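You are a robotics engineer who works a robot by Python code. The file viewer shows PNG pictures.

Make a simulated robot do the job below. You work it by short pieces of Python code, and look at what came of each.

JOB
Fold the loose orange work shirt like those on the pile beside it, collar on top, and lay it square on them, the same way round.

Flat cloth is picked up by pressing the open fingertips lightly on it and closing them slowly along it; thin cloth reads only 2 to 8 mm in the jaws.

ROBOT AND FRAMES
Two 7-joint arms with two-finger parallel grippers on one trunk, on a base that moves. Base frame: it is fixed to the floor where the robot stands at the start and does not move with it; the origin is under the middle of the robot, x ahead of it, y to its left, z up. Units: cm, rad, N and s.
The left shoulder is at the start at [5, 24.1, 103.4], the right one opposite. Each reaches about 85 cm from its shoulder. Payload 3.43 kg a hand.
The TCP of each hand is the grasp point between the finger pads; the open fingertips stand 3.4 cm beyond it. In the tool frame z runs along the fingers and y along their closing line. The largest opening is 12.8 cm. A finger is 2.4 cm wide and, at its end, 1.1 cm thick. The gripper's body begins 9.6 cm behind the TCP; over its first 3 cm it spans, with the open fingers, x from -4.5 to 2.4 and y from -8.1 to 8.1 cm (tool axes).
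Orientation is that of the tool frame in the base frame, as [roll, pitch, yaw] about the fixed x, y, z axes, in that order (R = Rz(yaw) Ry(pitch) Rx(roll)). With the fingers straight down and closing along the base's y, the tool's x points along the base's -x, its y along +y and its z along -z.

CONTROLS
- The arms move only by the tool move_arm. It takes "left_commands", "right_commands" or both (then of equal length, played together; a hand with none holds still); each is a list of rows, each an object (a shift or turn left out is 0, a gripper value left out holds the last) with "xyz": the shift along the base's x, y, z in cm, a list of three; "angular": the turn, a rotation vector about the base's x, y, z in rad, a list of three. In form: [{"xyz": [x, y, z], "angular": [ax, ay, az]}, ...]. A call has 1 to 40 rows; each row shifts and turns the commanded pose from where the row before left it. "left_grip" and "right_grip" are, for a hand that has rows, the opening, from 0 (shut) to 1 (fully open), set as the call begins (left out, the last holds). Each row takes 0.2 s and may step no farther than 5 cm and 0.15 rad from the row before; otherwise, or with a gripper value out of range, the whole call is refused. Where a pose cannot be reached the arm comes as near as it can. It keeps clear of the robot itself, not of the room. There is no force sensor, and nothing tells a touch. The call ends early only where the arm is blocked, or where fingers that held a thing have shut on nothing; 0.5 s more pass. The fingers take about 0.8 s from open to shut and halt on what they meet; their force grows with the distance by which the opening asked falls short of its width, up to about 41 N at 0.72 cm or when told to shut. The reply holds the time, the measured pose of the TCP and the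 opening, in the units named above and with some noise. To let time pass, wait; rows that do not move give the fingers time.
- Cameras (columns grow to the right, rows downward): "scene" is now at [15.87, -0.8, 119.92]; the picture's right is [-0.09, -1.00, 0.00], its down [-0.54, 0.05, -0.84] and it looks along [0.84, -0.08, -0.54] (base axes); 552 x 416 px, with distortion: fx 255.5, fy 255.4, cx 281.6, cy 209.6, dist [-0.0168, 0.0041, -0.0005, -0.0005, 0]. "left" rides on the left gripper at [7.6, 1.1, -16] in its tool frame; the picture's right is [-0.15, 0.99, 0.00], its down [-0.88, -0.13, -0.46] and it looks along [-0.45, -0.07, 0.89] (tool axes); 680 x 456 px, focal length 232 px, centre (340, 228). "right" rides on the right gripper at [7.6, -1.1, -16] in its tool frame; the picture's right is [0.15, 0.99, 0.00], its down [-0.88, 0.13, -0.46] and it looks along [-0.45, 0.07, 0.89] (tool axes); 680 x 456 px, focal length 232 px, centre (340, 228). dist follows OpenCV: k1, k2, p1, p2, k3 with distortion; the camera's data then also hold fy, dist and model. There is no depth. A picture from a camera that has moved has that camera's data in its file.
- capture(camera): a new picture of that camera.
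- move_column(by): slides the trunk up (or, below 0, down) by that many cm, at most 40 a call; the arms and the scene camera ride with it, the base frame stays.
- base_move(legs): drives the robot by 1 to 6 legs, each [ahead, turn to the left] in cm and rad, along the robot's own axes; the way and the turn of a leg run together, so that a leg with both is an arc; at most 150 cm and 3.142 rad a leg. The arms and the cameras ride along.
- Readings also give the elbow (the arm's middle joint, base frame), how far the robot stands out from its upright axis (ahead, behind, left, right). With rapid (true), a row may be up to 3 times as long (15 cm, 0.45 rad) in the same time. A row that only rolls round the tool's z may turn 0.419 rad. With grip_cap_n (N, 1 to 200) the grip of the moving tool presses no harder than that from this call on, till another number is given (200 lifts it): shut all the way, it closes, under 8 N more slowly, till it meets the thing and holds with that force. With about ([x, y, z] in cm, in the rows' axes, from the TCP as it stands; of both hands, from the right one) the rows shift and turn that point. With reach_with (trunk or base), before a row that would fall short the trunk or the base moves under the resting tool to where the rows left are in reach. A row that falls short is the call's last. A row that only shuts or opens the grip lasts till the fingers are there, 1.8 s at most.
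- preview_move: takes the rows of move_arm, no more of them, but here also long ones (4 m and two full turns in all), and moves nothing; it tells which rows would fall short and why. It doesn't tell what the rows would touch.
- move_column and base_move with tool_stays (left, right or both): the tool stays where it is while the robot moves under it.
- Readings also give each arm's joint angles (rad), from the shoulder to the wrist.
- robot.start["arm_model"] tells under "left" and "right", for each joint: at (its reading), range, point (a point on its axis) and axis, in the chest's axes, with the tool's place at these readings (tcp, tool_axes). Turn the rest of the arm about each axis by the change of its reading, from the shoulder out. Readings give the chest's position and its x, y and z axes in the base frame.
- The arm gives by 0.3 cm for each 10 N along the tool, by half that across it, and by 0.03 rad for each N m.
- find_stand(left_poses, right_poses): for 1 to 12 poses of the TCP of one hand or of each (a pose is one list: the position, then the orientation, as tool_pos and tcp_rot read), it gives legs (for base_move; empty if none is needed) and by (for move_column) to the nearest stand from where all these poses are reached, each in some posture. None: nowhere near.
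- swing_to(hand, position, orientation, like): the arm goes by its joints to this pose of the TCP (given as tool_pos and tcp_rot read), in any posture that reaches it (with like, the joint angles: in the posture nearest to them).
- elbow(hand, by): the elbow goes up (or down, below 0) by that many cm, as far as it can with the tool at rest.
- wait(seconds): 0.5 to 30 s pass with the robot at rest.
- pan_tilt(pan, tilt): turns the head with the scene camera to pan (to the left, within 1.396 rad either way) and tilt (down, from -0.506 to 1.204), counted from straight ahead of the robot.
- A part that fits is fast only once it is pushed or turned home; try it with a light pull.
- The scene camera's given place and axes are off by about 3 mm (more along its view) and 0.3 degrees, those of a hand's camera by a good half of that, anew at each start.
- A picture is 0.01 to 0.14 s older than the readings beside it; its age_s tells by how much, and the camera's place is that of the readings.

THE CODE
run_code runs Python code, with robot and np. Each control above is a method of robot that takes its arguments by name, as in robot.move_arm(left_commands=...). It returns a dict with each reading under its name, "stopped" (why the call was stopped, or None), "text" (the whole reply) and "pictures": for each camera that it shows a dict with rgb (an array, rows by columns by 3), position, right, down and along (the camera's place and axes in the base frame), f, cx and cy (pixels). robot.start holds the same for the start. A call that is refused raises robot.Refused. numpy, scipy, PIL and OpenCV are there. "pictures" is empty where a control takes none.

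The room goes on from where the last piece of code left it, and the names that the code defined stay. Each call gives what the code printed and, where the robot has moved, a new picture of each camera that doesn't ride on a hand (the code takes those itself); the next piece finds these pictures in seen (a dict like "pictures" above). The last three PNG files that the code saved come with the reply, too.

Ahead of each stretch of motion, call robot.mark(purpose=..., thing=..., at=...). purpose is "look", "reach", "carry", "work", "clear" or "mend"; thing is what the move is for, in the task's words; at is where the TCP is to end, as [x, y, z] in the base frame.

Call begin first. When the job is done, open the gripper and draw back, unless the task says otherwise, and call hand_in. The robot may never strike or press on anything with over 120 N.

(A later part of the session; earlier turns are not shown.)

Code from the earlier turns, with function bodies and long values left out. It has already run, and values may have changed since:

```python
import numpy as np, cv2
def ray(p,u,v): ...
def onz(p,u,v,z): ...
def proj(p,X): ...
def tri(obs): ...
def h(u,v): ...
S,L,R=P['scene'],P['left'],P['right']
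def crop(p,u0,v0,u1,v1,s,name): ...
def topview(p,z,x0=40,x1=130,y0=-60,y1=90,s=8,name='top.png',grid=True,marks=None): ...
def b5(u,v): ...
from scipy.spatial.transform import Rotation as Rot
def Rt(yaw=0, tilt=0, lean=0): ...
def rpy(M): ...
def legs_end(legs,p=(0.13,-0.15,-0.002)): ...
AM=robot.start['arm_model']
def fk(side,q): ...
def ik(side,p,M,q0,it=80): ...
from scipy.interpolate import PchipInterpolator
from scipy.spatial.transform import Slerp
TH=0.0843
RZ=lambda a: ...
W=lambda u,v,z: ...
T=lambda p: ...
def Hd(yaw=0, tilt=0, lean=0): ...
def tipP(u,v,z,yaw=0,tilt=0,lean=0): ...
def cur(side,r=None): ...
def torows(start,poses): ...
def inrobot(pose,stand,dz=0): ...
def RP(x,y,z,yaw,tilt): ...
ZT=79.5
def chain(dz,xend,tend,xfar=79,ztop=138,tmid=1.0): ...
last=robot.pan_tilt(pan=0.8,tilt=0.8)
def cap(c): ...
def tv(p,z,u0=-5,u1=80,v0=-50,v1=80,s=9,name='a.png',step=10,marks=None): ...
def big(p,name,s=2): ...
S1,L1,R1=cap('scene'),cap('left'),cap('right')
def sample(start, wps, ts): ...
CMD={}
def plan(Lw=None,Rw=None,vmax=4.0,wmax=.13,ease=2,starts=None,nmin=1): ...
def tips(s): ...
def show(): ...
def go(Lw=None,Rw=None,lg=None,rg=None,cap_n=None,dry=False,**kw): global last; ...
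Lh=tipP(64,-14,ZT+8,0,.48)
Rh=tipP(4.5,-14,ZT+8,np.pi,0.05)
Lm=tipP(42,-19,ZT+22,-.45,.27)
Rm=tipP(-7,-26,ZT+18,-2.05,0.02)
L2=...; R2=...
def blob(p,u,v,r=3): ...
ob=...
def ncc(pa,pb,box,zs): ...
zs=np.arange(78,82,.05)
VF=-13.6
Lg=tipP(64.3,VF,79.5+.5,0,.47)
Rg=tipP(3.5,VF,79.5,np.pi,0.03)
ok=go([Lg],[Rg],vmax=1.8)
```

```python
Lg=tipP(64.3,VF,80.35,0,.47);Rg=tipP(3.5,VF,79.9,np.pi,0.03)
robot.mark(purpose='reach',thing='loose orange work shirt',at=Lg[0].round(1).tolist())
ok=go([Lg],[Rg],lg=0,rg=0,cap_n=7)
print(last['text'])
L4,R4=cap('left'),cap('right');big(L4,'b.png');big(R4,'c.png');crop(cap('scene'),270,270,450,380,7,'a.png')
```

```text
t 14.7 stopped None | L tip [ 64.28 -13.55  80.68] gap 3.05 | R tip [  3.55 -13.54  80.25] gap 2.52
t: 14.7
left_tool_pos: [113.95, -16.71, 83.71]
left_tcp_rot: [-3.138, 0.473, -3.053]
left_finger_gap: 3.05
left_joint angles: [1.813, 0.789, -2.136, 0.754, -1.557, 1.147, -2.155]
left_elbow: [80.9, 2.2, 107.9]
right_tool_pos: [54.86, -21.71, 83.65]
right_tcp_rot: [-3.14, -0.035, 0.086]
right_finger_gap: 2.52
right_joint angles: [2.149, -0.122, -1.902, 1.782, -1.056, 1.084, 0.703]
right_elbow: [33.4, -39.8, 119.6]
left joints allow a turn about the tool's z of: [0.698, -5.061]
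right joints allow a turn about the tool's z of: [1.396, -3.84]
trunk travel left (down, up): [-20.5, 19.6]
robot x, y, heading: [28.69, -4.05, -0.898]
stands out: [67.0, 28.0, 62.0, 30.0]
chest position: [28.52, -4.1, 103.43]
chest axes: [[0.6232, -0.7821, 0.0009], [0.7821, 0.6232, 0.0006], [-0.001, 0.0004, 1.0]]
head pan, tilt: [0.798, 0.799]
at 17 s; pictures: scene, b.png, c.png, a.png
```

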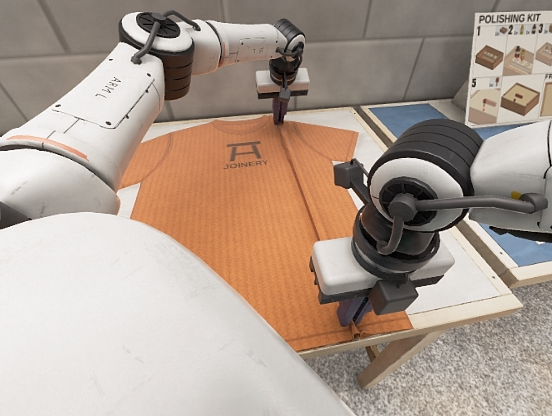

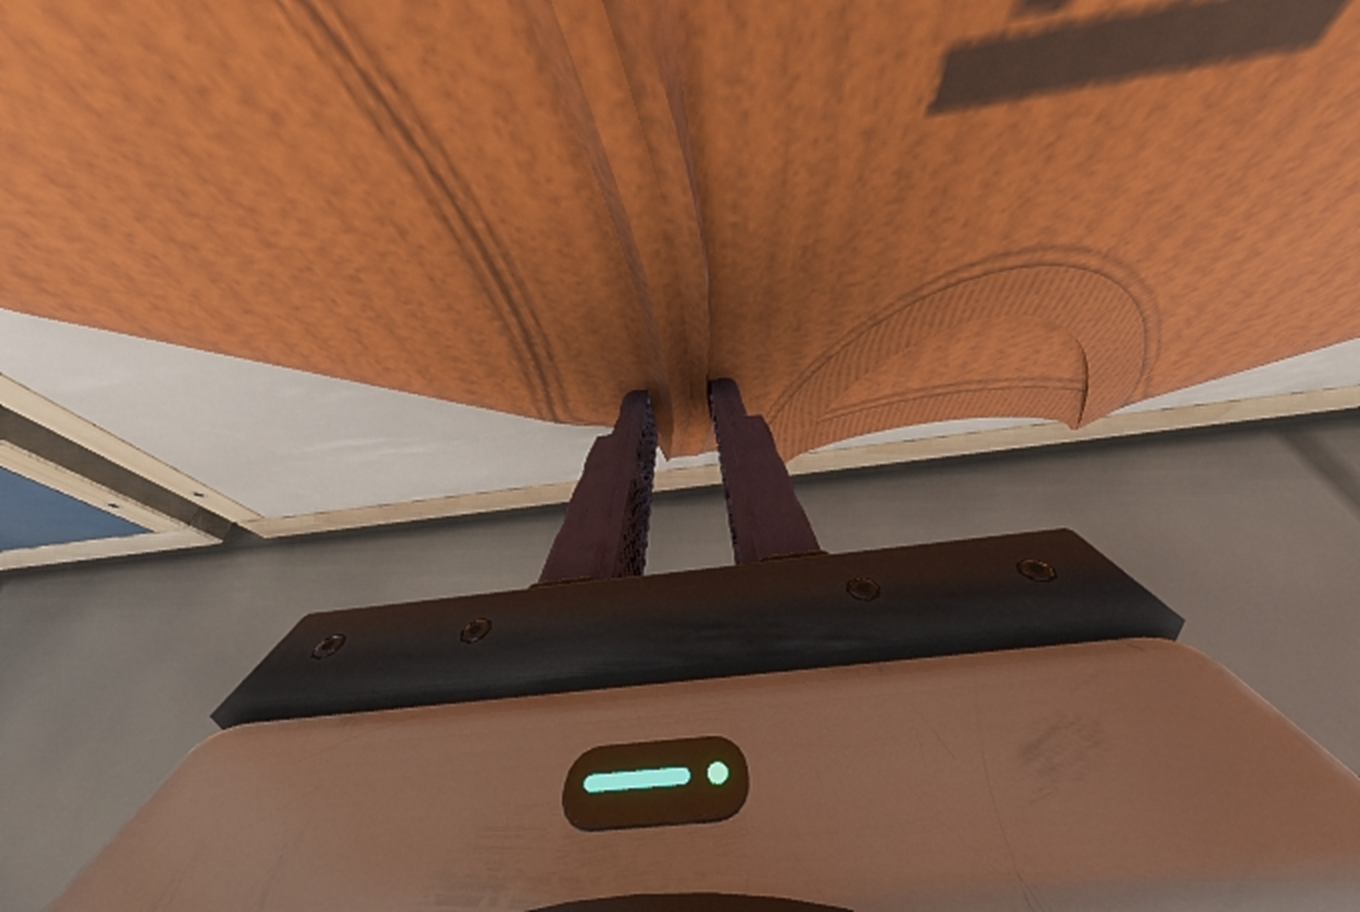

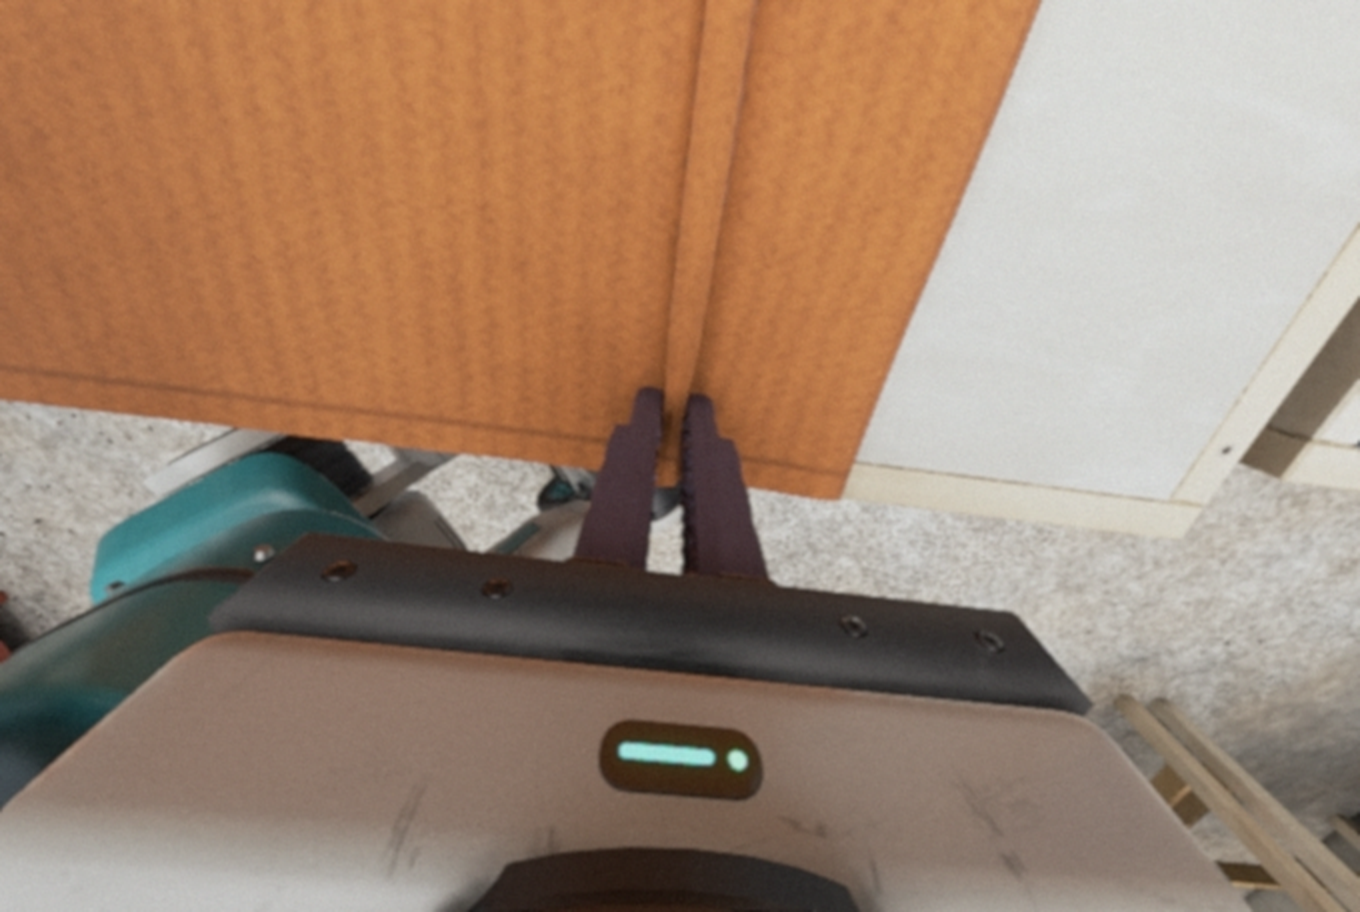

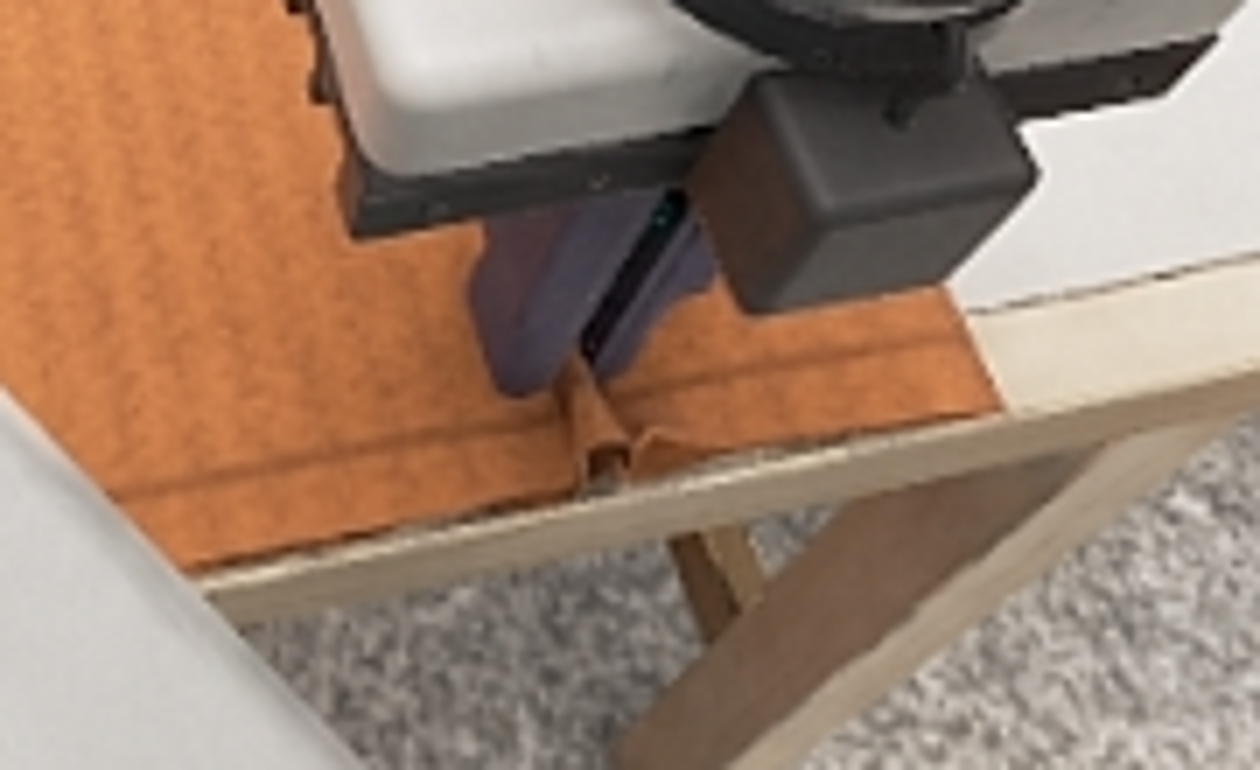

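```python
ok=go([Lg],[Rg],lg=0,rg=0,cap_n=200)
Lu=tipP(64.3,VF,87.5,0,.47);Ru=tipP(3.5,VF,87.2,np.pi,0.03)
robot.mark(purpose='work',thing='loose orange work shirt',at=Lu[0].round(1).tolist())
ok=go([Lu],[Ru],vmax=2)
L5,R5=cap('left'),cap('right');big(L5,'b.png');big(R5,'c.png');crop(cap('scene'),270,240,450,380,7,'a.png')
```

```text
t 17.2 stopped None | L tip [ 64.27 -13.6   80.69] gap 0.43 | R tip [  3.57 -13.57  80.25] gap 0.53
t 18.9 stopped None | L tip [ 64.28 -13.58  87.58] gap 0.43 | R tip [  3.55 -13.61  87.24] gap 0.34
at 19 s; pictures: scene, b.png, c.png, a.png
```

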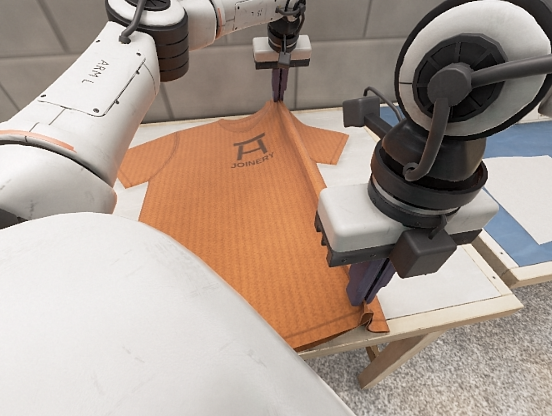

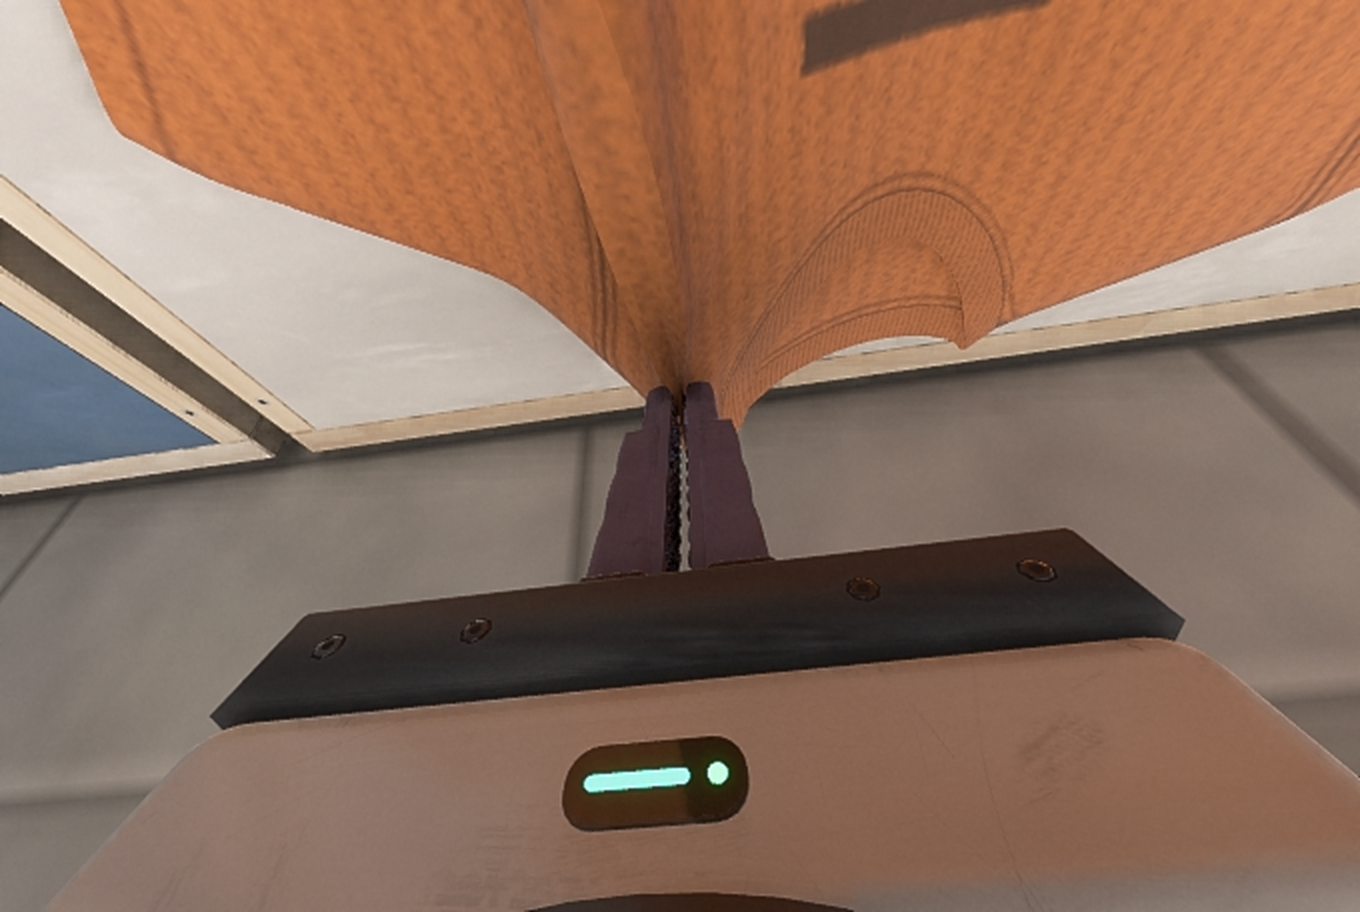

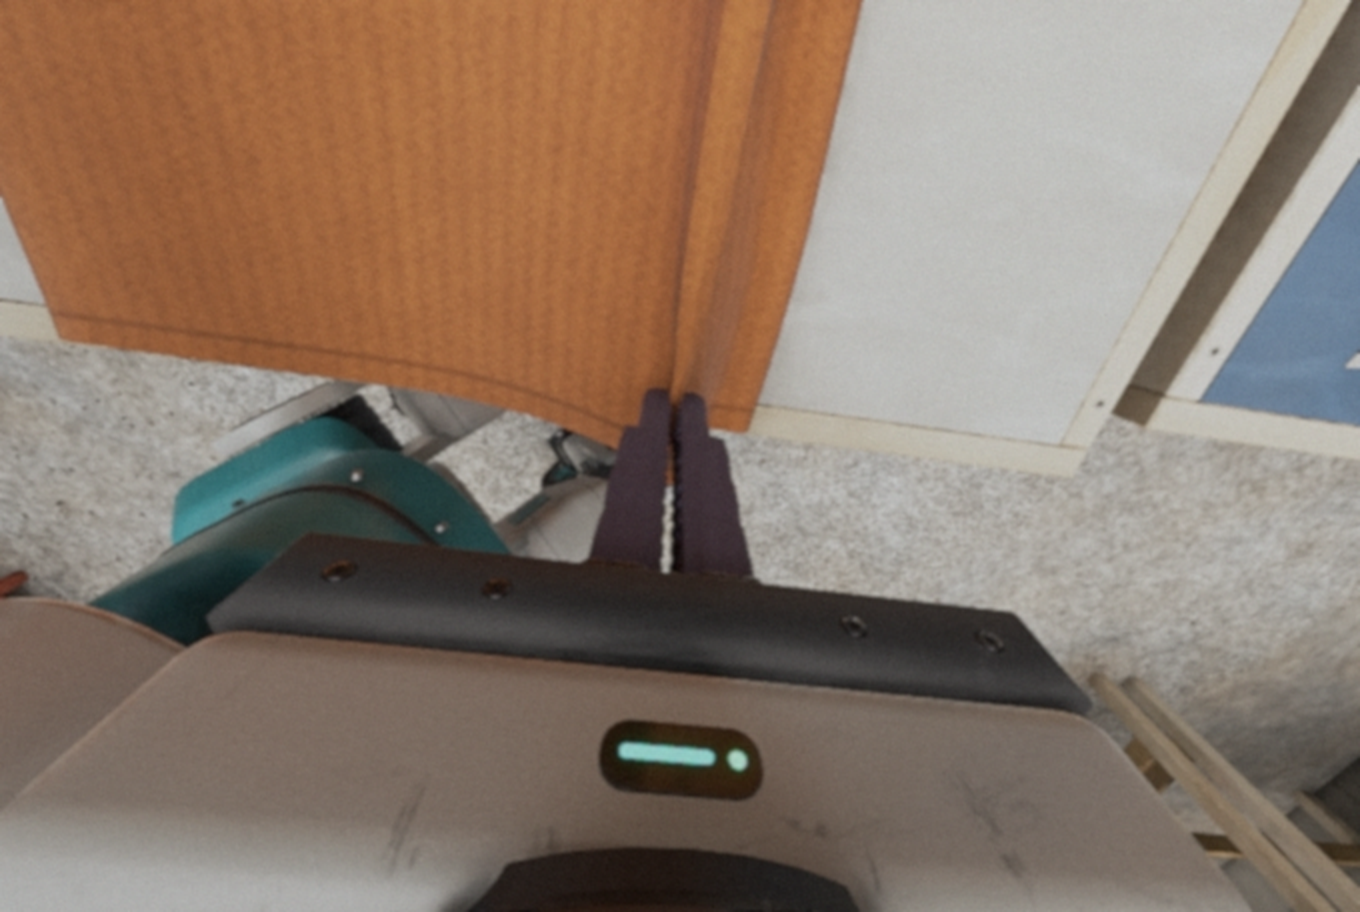

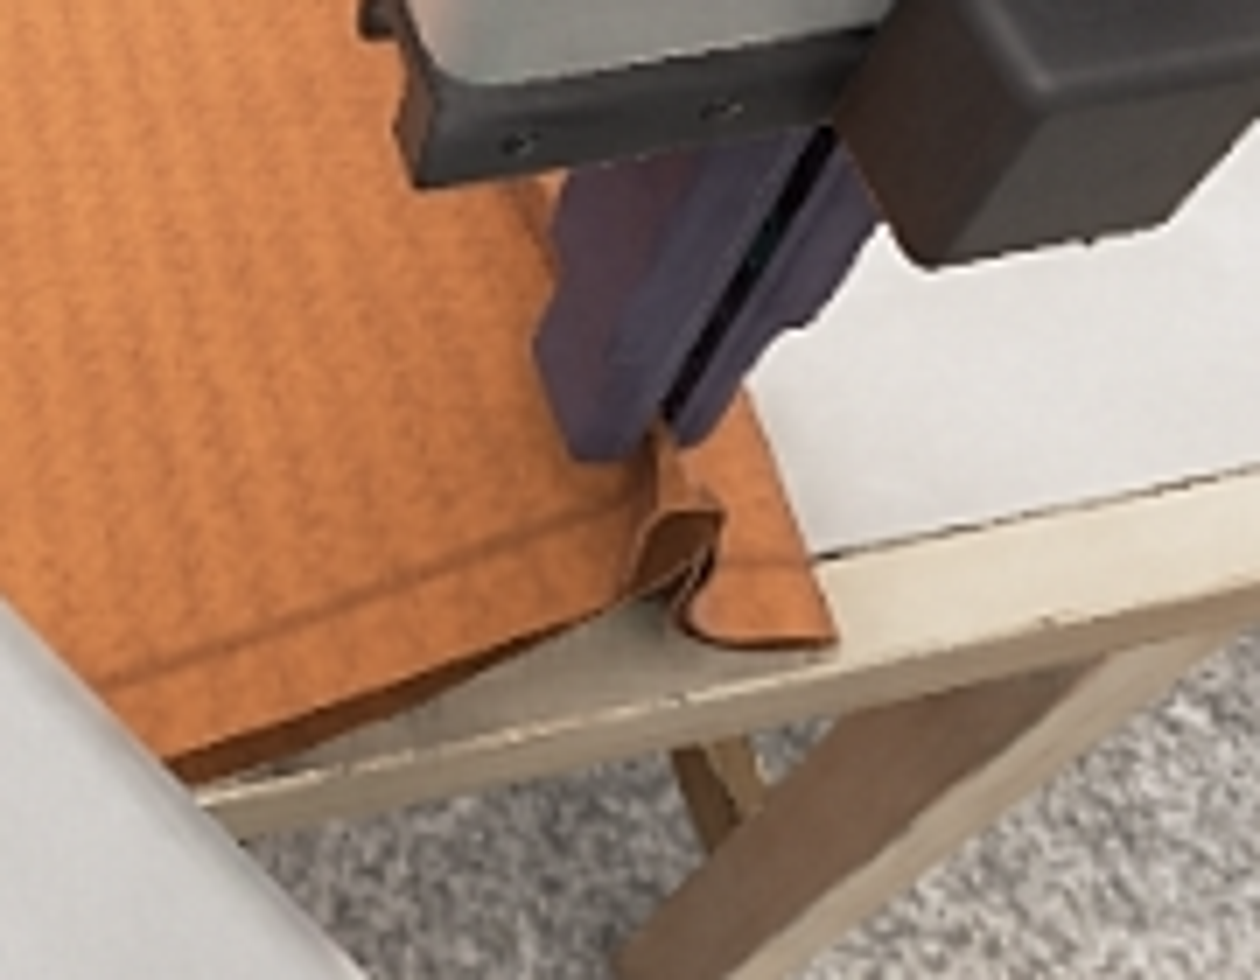

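```python
robot.mark(purpose='work',thing='loose orange work shirt',at=(Lu[0]+[0,0,19]).round(1).tolist())
last=robot.move_column(by=19.0);CMD.clear();show();print(last['text'])
L6,R6=cap('left'),cap('right');big(L6,'b.png');big(R6,'c.png');big(cap('scene'),'a.png')
```

```text
t 22.2 stopped None | L tip [ 64.33 -13.52 106.37] gap 0.43 | R tip [  3.57 -13.61 106.1 ] gap 0.34
t: 22.2
left_tool_pos: [114.01, -16.67, 109.4]
left_tcp_rot: [-3.138, 0.468, -3.058]
left_finger_gap: 0.43
left_joint angles: [1.93, 0.756, -2.145, 0.691, -1.518, 1.265, -2.244]
left_elbow: [80.3, 1.8, 129.6]
right_tool_pos: [54.91, -21.76, 109.5]
right_tcp_rot: [3.14, -0.028, 0.087]
right_finger_gap: 0.34
right_joint angles: [2.243, -0.072, -1.789, 1.724, -0.934, 1.237, 0.634]
right_elbow: [31.3, -39.49, 141.1]
trunk travel left (down, up): [-39.5, 0.6]
robot x, y, heading: [28.69, -4.05, -0.898]
stands out: [67.0, 28.0, 62.0, 30.0]
chest position: [28.63, -4.14, 122.29]
chest axes: [[0.6231, -0.7821, -0.0003], [0.7821, 0.6231, -0.0002], [0.0003, -0.0001, 1.0]]
head pan, tilt: [0.798, 0.799]
at 23 s; pictures: scene, b.png, c.png, a.png
```

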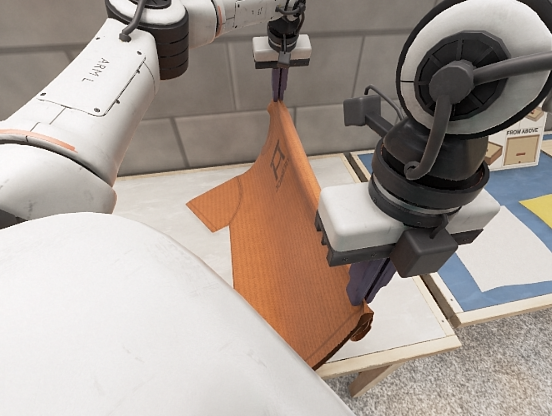

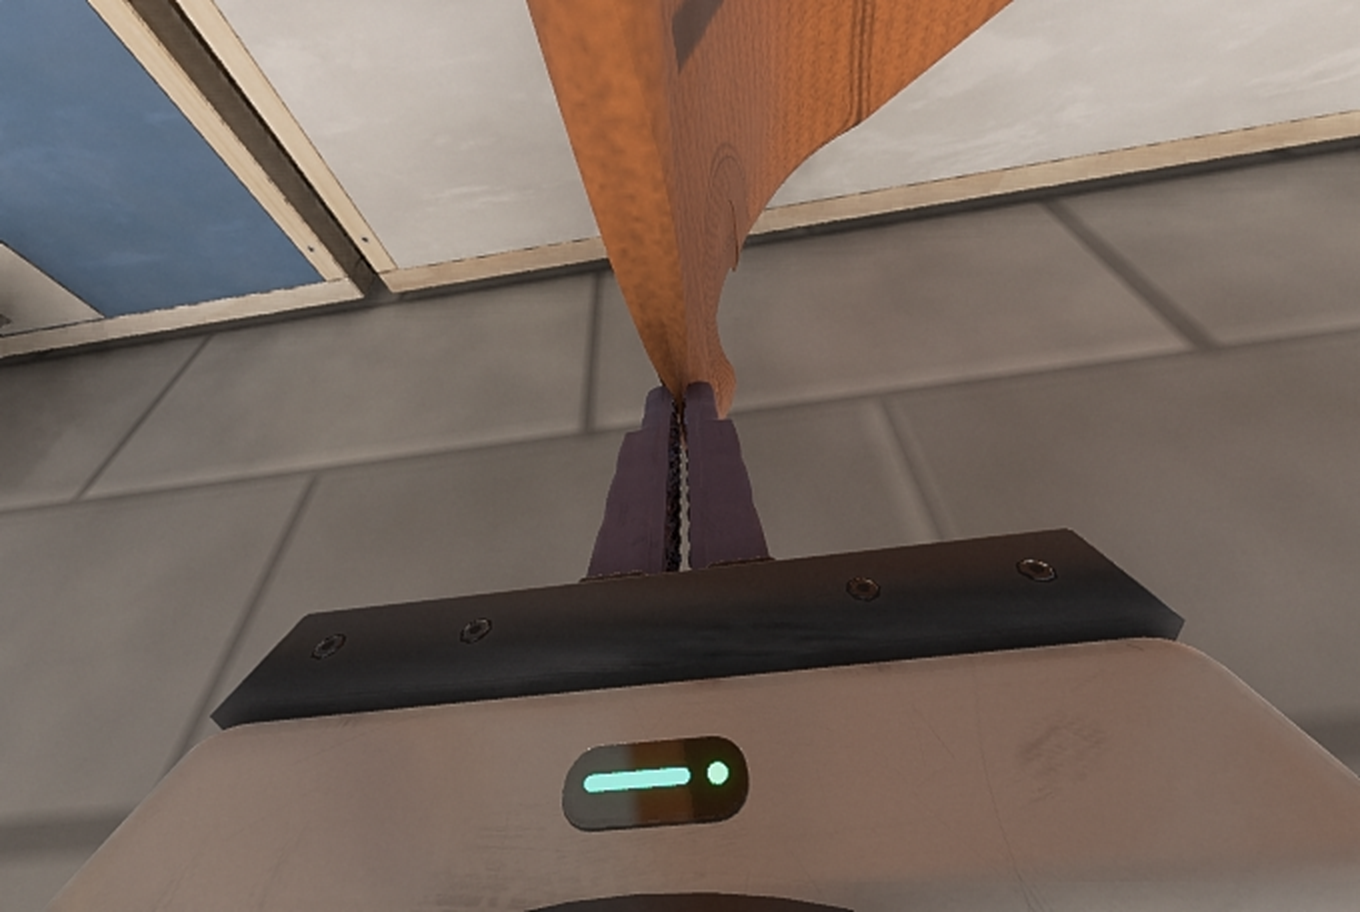

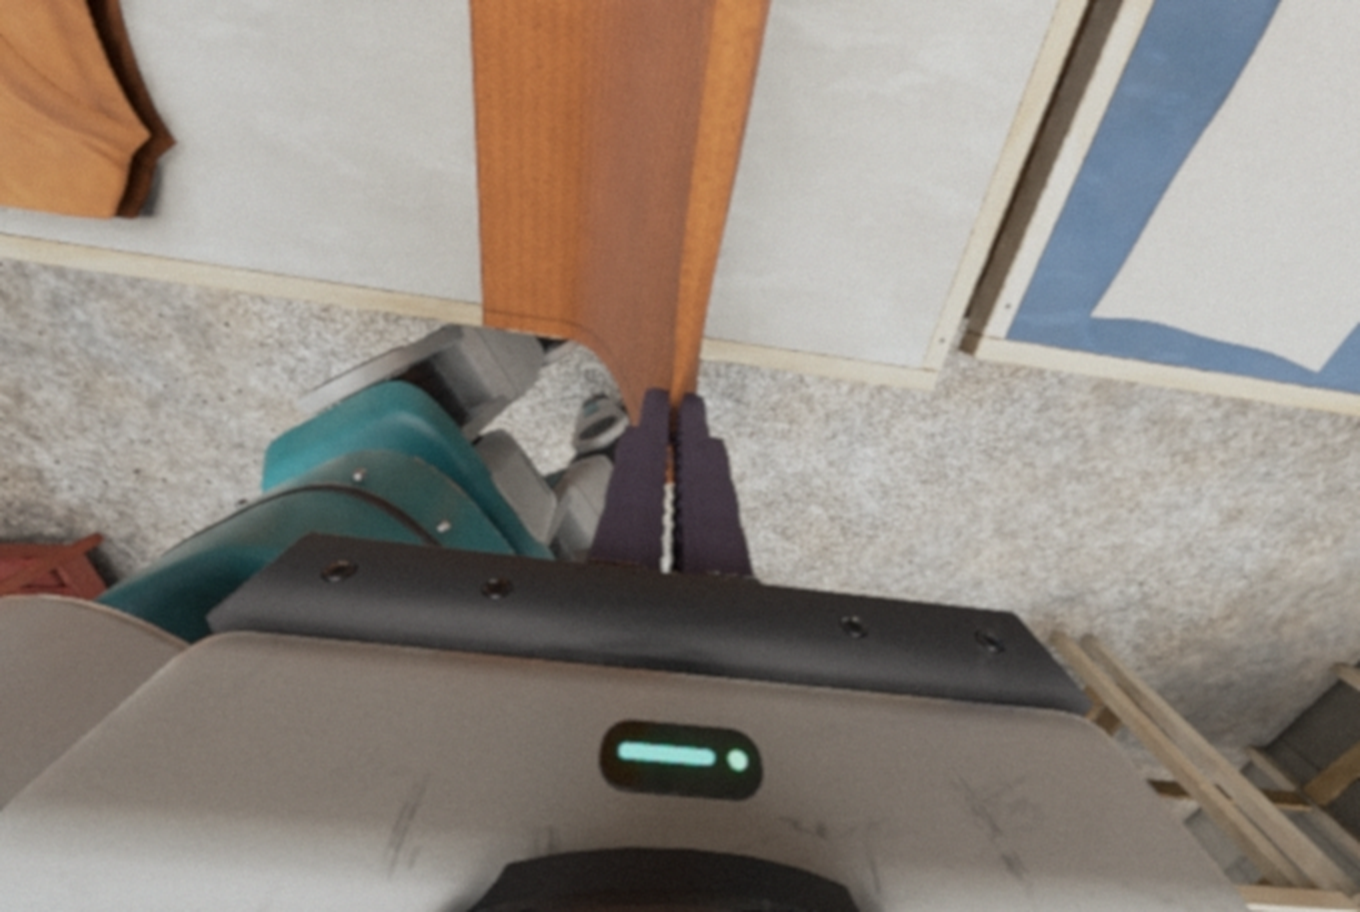

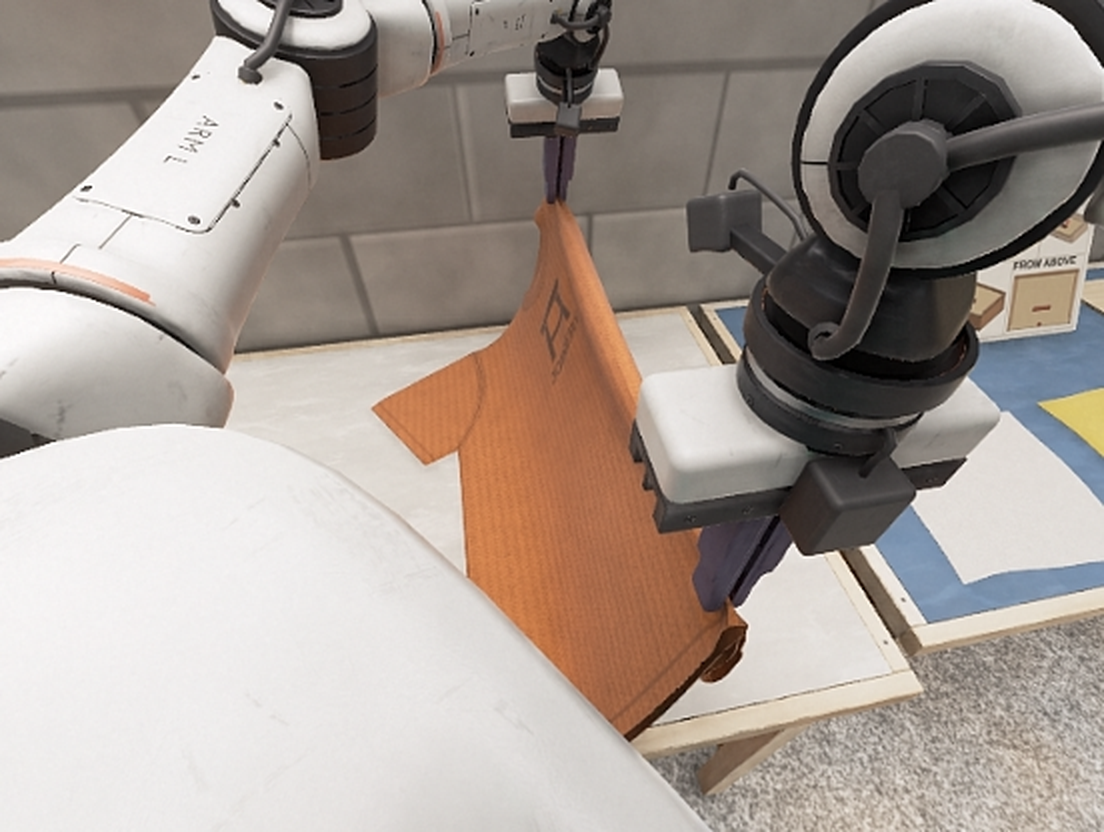

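```python
def stand():
    x,y,a=last['robot x, y, heading'];t=T([x,y,0]);return (t[0],t[1],a-TH)
def asif(pose,st,dz=0):
    p,M=inrobot(pose,st,dz);u,v,a=stand();Q=RZ(a+TH);return W(u,v,0)+Q@p,Q@M
PD=2.4
def pair(u,v,z,phi,tau,lamL,lamR,D=60.4):
    out=[]
    for sg,y0,lam in ((1,0,lamL),(-1,np.pi,lamR)):
        M=RZ(phi)@Hd(y0,lam,-tau)
        out.append((W(u+sg*D/2*np.cos(phi),v+sg*D/2*np.sin(phi),z)-PD*M[:,2],M))
    return out
pl=T(cur('left')[0]+PD*cur('left')[1][:,2]);pr=T(cur('right')[0]+PD*cur('right')[1][:,2]);print(pl,pr,stand())
def dense(keys,n=5):
    keys=np.array(keys,float);f=PchipInterpolator(np.arange(len(keys)),keys,axis=0)
    ps=[pair(*k) for k in f(np.linspace(0,len(keys)-1,n*(len(keys)-1)+1)[1:])]
    return [p[0] for p in ps],[p[1] for p in ps]
def pv(Lp,Rp):
    a={}
    if Lp:a['left_commands']=torows(cur('left'),Lp)
    if Rp:a['right_commands']=torows(cur('right'),Rp)
    return robot.preview_move(**a)['text']
s0=stand();c0=(pl+pr)/2
def rf(x,y,st=None):
    u,v,a=st or stand();return u+x*np.cos(a)-y*np.sin(a),v+x*np.sin(a)+y*np.cos(a)
for st in [(s0[0],s0[1],0),(s0[0],s0[1],-.12),(-21.5,-11,0)]:
    # pose held during the base move = the far start of the laying, seen from that stand
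    keys=[(*c0,0,0,.47,.03),(27,-24,126,.2,.35,.35,0),(*rf(60,-8),138,s0[2]+np.pi/2,.9,.2,0)]
    Lp,Rp=dense(keys,2)
    for k in [(57,-9.5,134,np.pi/2,1.2,.1,0),(44,-9.5,119,np.pi/2,.9,.1,0),(25,-9.5,100,np.pi/2,.5,.1,0),(6,-9.5,82,np.pi/2,.1,.05,0)]:
        a,b=pair(*k);Lp.append(asif(a,st));Rp.append(asif(b,st))
    print(np.round(st,2),pv(Lp,Rp))
```

```text
[ 63.87847327 -13.51476938 107.25808036] [  3.54433594 -13.60471568 107.10094378] (np.float64(-21.15856899547381), np.float64(6.253763511980133), -0.9823000000000001)
[-21.16   6.25   0.  ] every row is in reach
[-21.16   6.25  -0.12] every row is in reach
[-21.5 -11.    0. ] every row is in reach
at 23 s; pictures: scene
```

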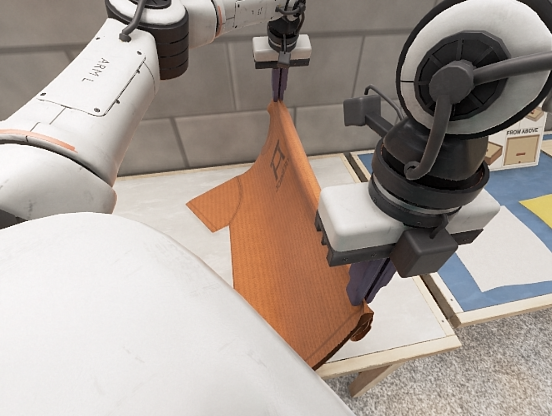

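```python
def feas(side,pose,st,chz,n=8):
    p,M=inrobot(pose,st,chz);rng=np.random.default_rng(0);rg=np.array(AM[side]['range'])
    best=9
    for i in range(n):
        q0=np.array(AM[side]['at'])+rng.normal(0,.3,7);q0[6]=rng.uniform(-2,2)
        q,e,_=ik(side,p,M,np.clip(q0,rg[:,0],rg[:,1]),60)
        if e<.1:return round(q[3],2)
    return None
for st in [(-21.2,6.3,0),(-21.2,6.3,-.12),(-21.2,6.3,-.25),(-21,-3,-.1),(-21,-11,0),(-21,-11,-.15)]:
    a=[(t,feas('left',tipP(53.5,8.5,80.5,np.pi,t),st,103.4,3)) for t in (.2,.3,.4,.5,.6,.7)]
    b=[(t,feas('right',tipP(41.7,-38.5,80.2,-np.pi/2,0,-t),st,103.4,3)) for t in (0,.2,.4,.6)]
    print(st,[x for x in a if x[1]][:2],[x for x in b if x[1]][:2])
```

```text
(-21.2, 6.3, 0) [(0.5, np.float64(0.33)), (0.6, np.float64(0.7))] [(0.2, np.float64(0.52)), (0.4, np.float64(0.68))]
(-21.2, 6.3, -0.12) [(0.4, np.float64(0.48)), (0.5, np.float64(0.78))] [(0.6, np.float64(0.26))]
(-21.2, 6.3, -0.25) [(0.3, np.float64(0.6)), (0.4, np.float64(0.87))] []
(-21, -3, -0.1) [(0.3, np.float64(0.44)), (0.4, np.float64(0.79))] [(0, np.float64(0.13)), (0.2, np.float64(0.42))]
(-21, -11, 0) [(0.4, np.float64(0.64)), (0.5, np.float64(0.89))] [(0, np.float64(0.78)), (0.2, np.float64(0.79))]
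(-21, -11, -0.15) [(0.2, np.float64(0.35)), (0.3, np.float64(0.76))] []
at 23 s; pictures: none, as the robot has not moved
```

```python
keys=[(*c0,0,0,.47,.03),(28,-23,126,.18,.35,.35,0),(*rf(58,-10),138,s0[2]+np.pi/2,.9,.2,0)]
Lp,Rp=dense(keys,5)
robot.mark(purpose='work',thing='loose orange work shirt',at=Lp[-1][0].round(1).tolist())
ok=go(Lp,Rp,vmax=3.0,wmax=.08,ease=3)
if ok:
    L7,R7=cap('left'),cap('right');big(L7,'b.png');big(R7,'c.png')
```

```text
t 28.9 stopped None | L tip [ 28.37 -31.45 137.54] gap 0.41 | R tip [-22.09 -64.98 137.42] gap 0.34
at 31 s; pictures: scene, b.png, c.png
```

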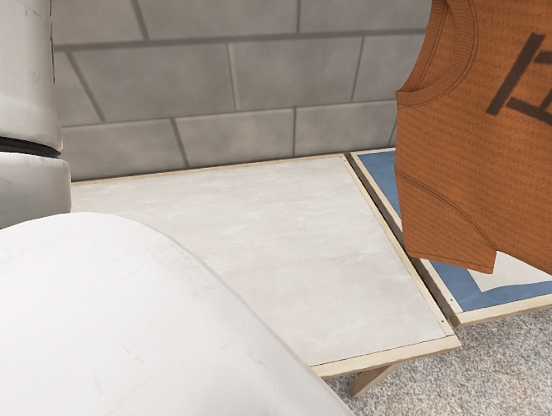

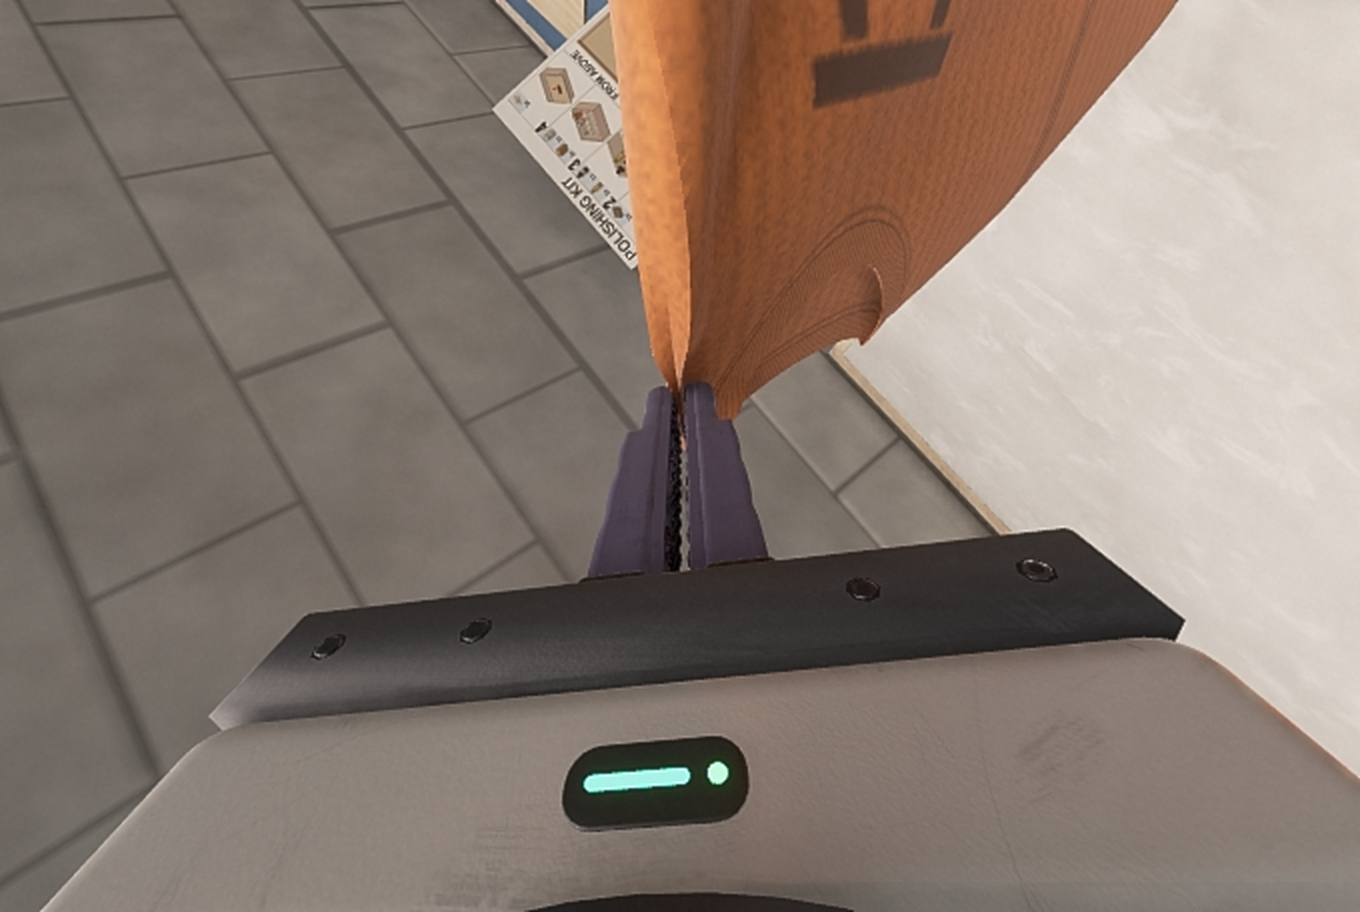

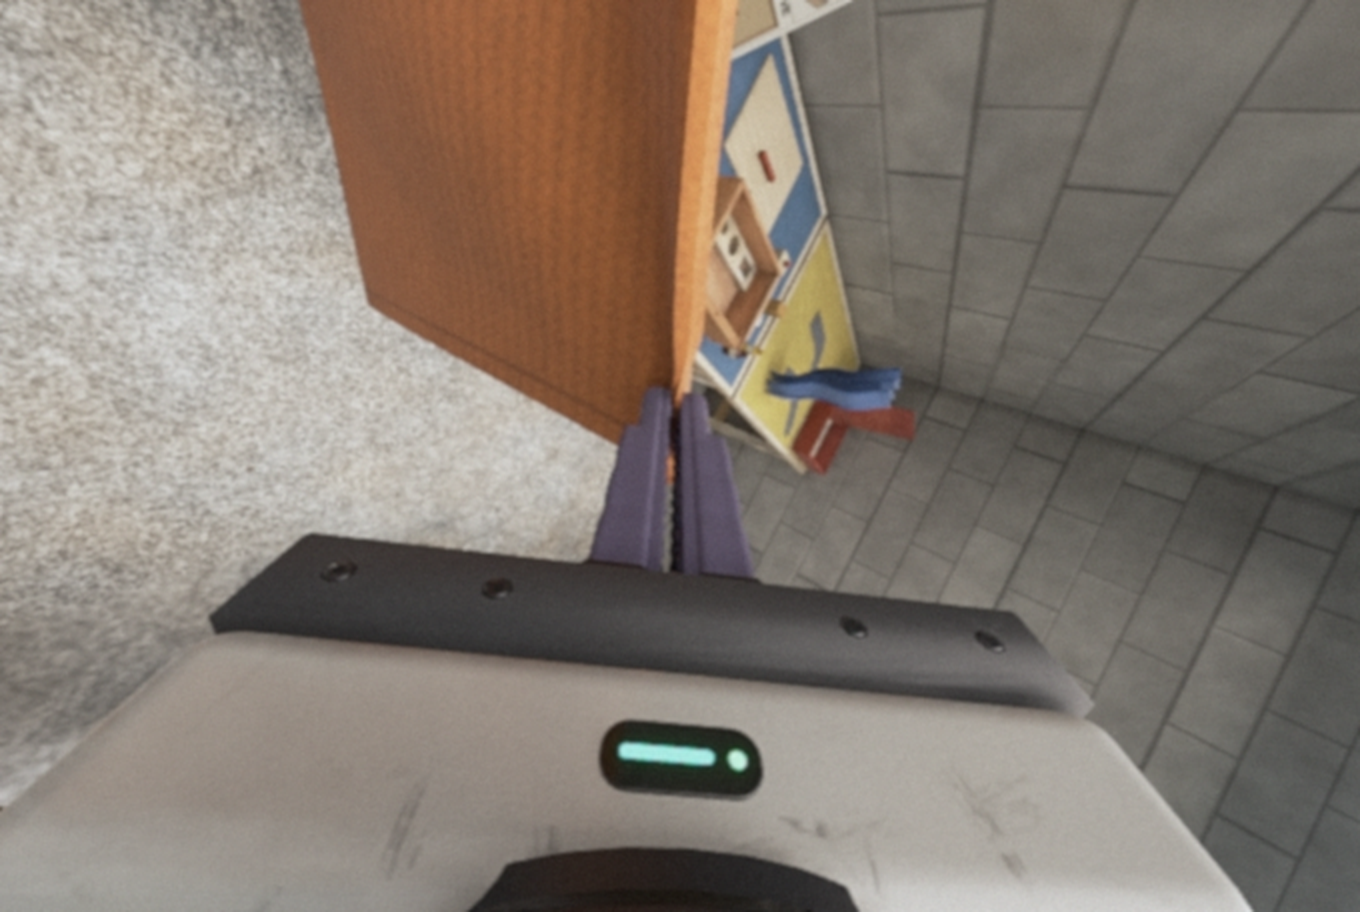

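```python
robot.mark(purpose='work',thing='loose orange work shirt',at=W(37,26,140).round(1).tolist())
last=robot.base_move(legs=[[0,-stand()[2]-0.01]]);CMD.clear();show();print(stand())
robot.mark(purpose='look',thing='loose orange work shirt',at=list(last['left_tool_pos']))
last=robot.pan_tilt(pan=-0.12,tilt=0.85);show()
L8,R8=cap('left'),cap('right');big(L8,'b.png');big(R8,'c.png');S8=cap('scene');big(S8,'a.png')
```

```text
t 34.7 stopped None | L tip [ 37.7   26.28 137.53] gap 0.38 | R tip [ 37.22 -34.3  137.46] gap 0.34
(np.float64(-21.459890124653537), np.float64(6.369545967947588), -0.009300000000000003)
t 36.8 stopped None | L tip [ 37.7   26.27 137.52] gap 0.38 | R tip [ 37.22 -34.29 137.46] gap 0.34
at 37 s; pictures: scene, b.png, c.png, a.png
```

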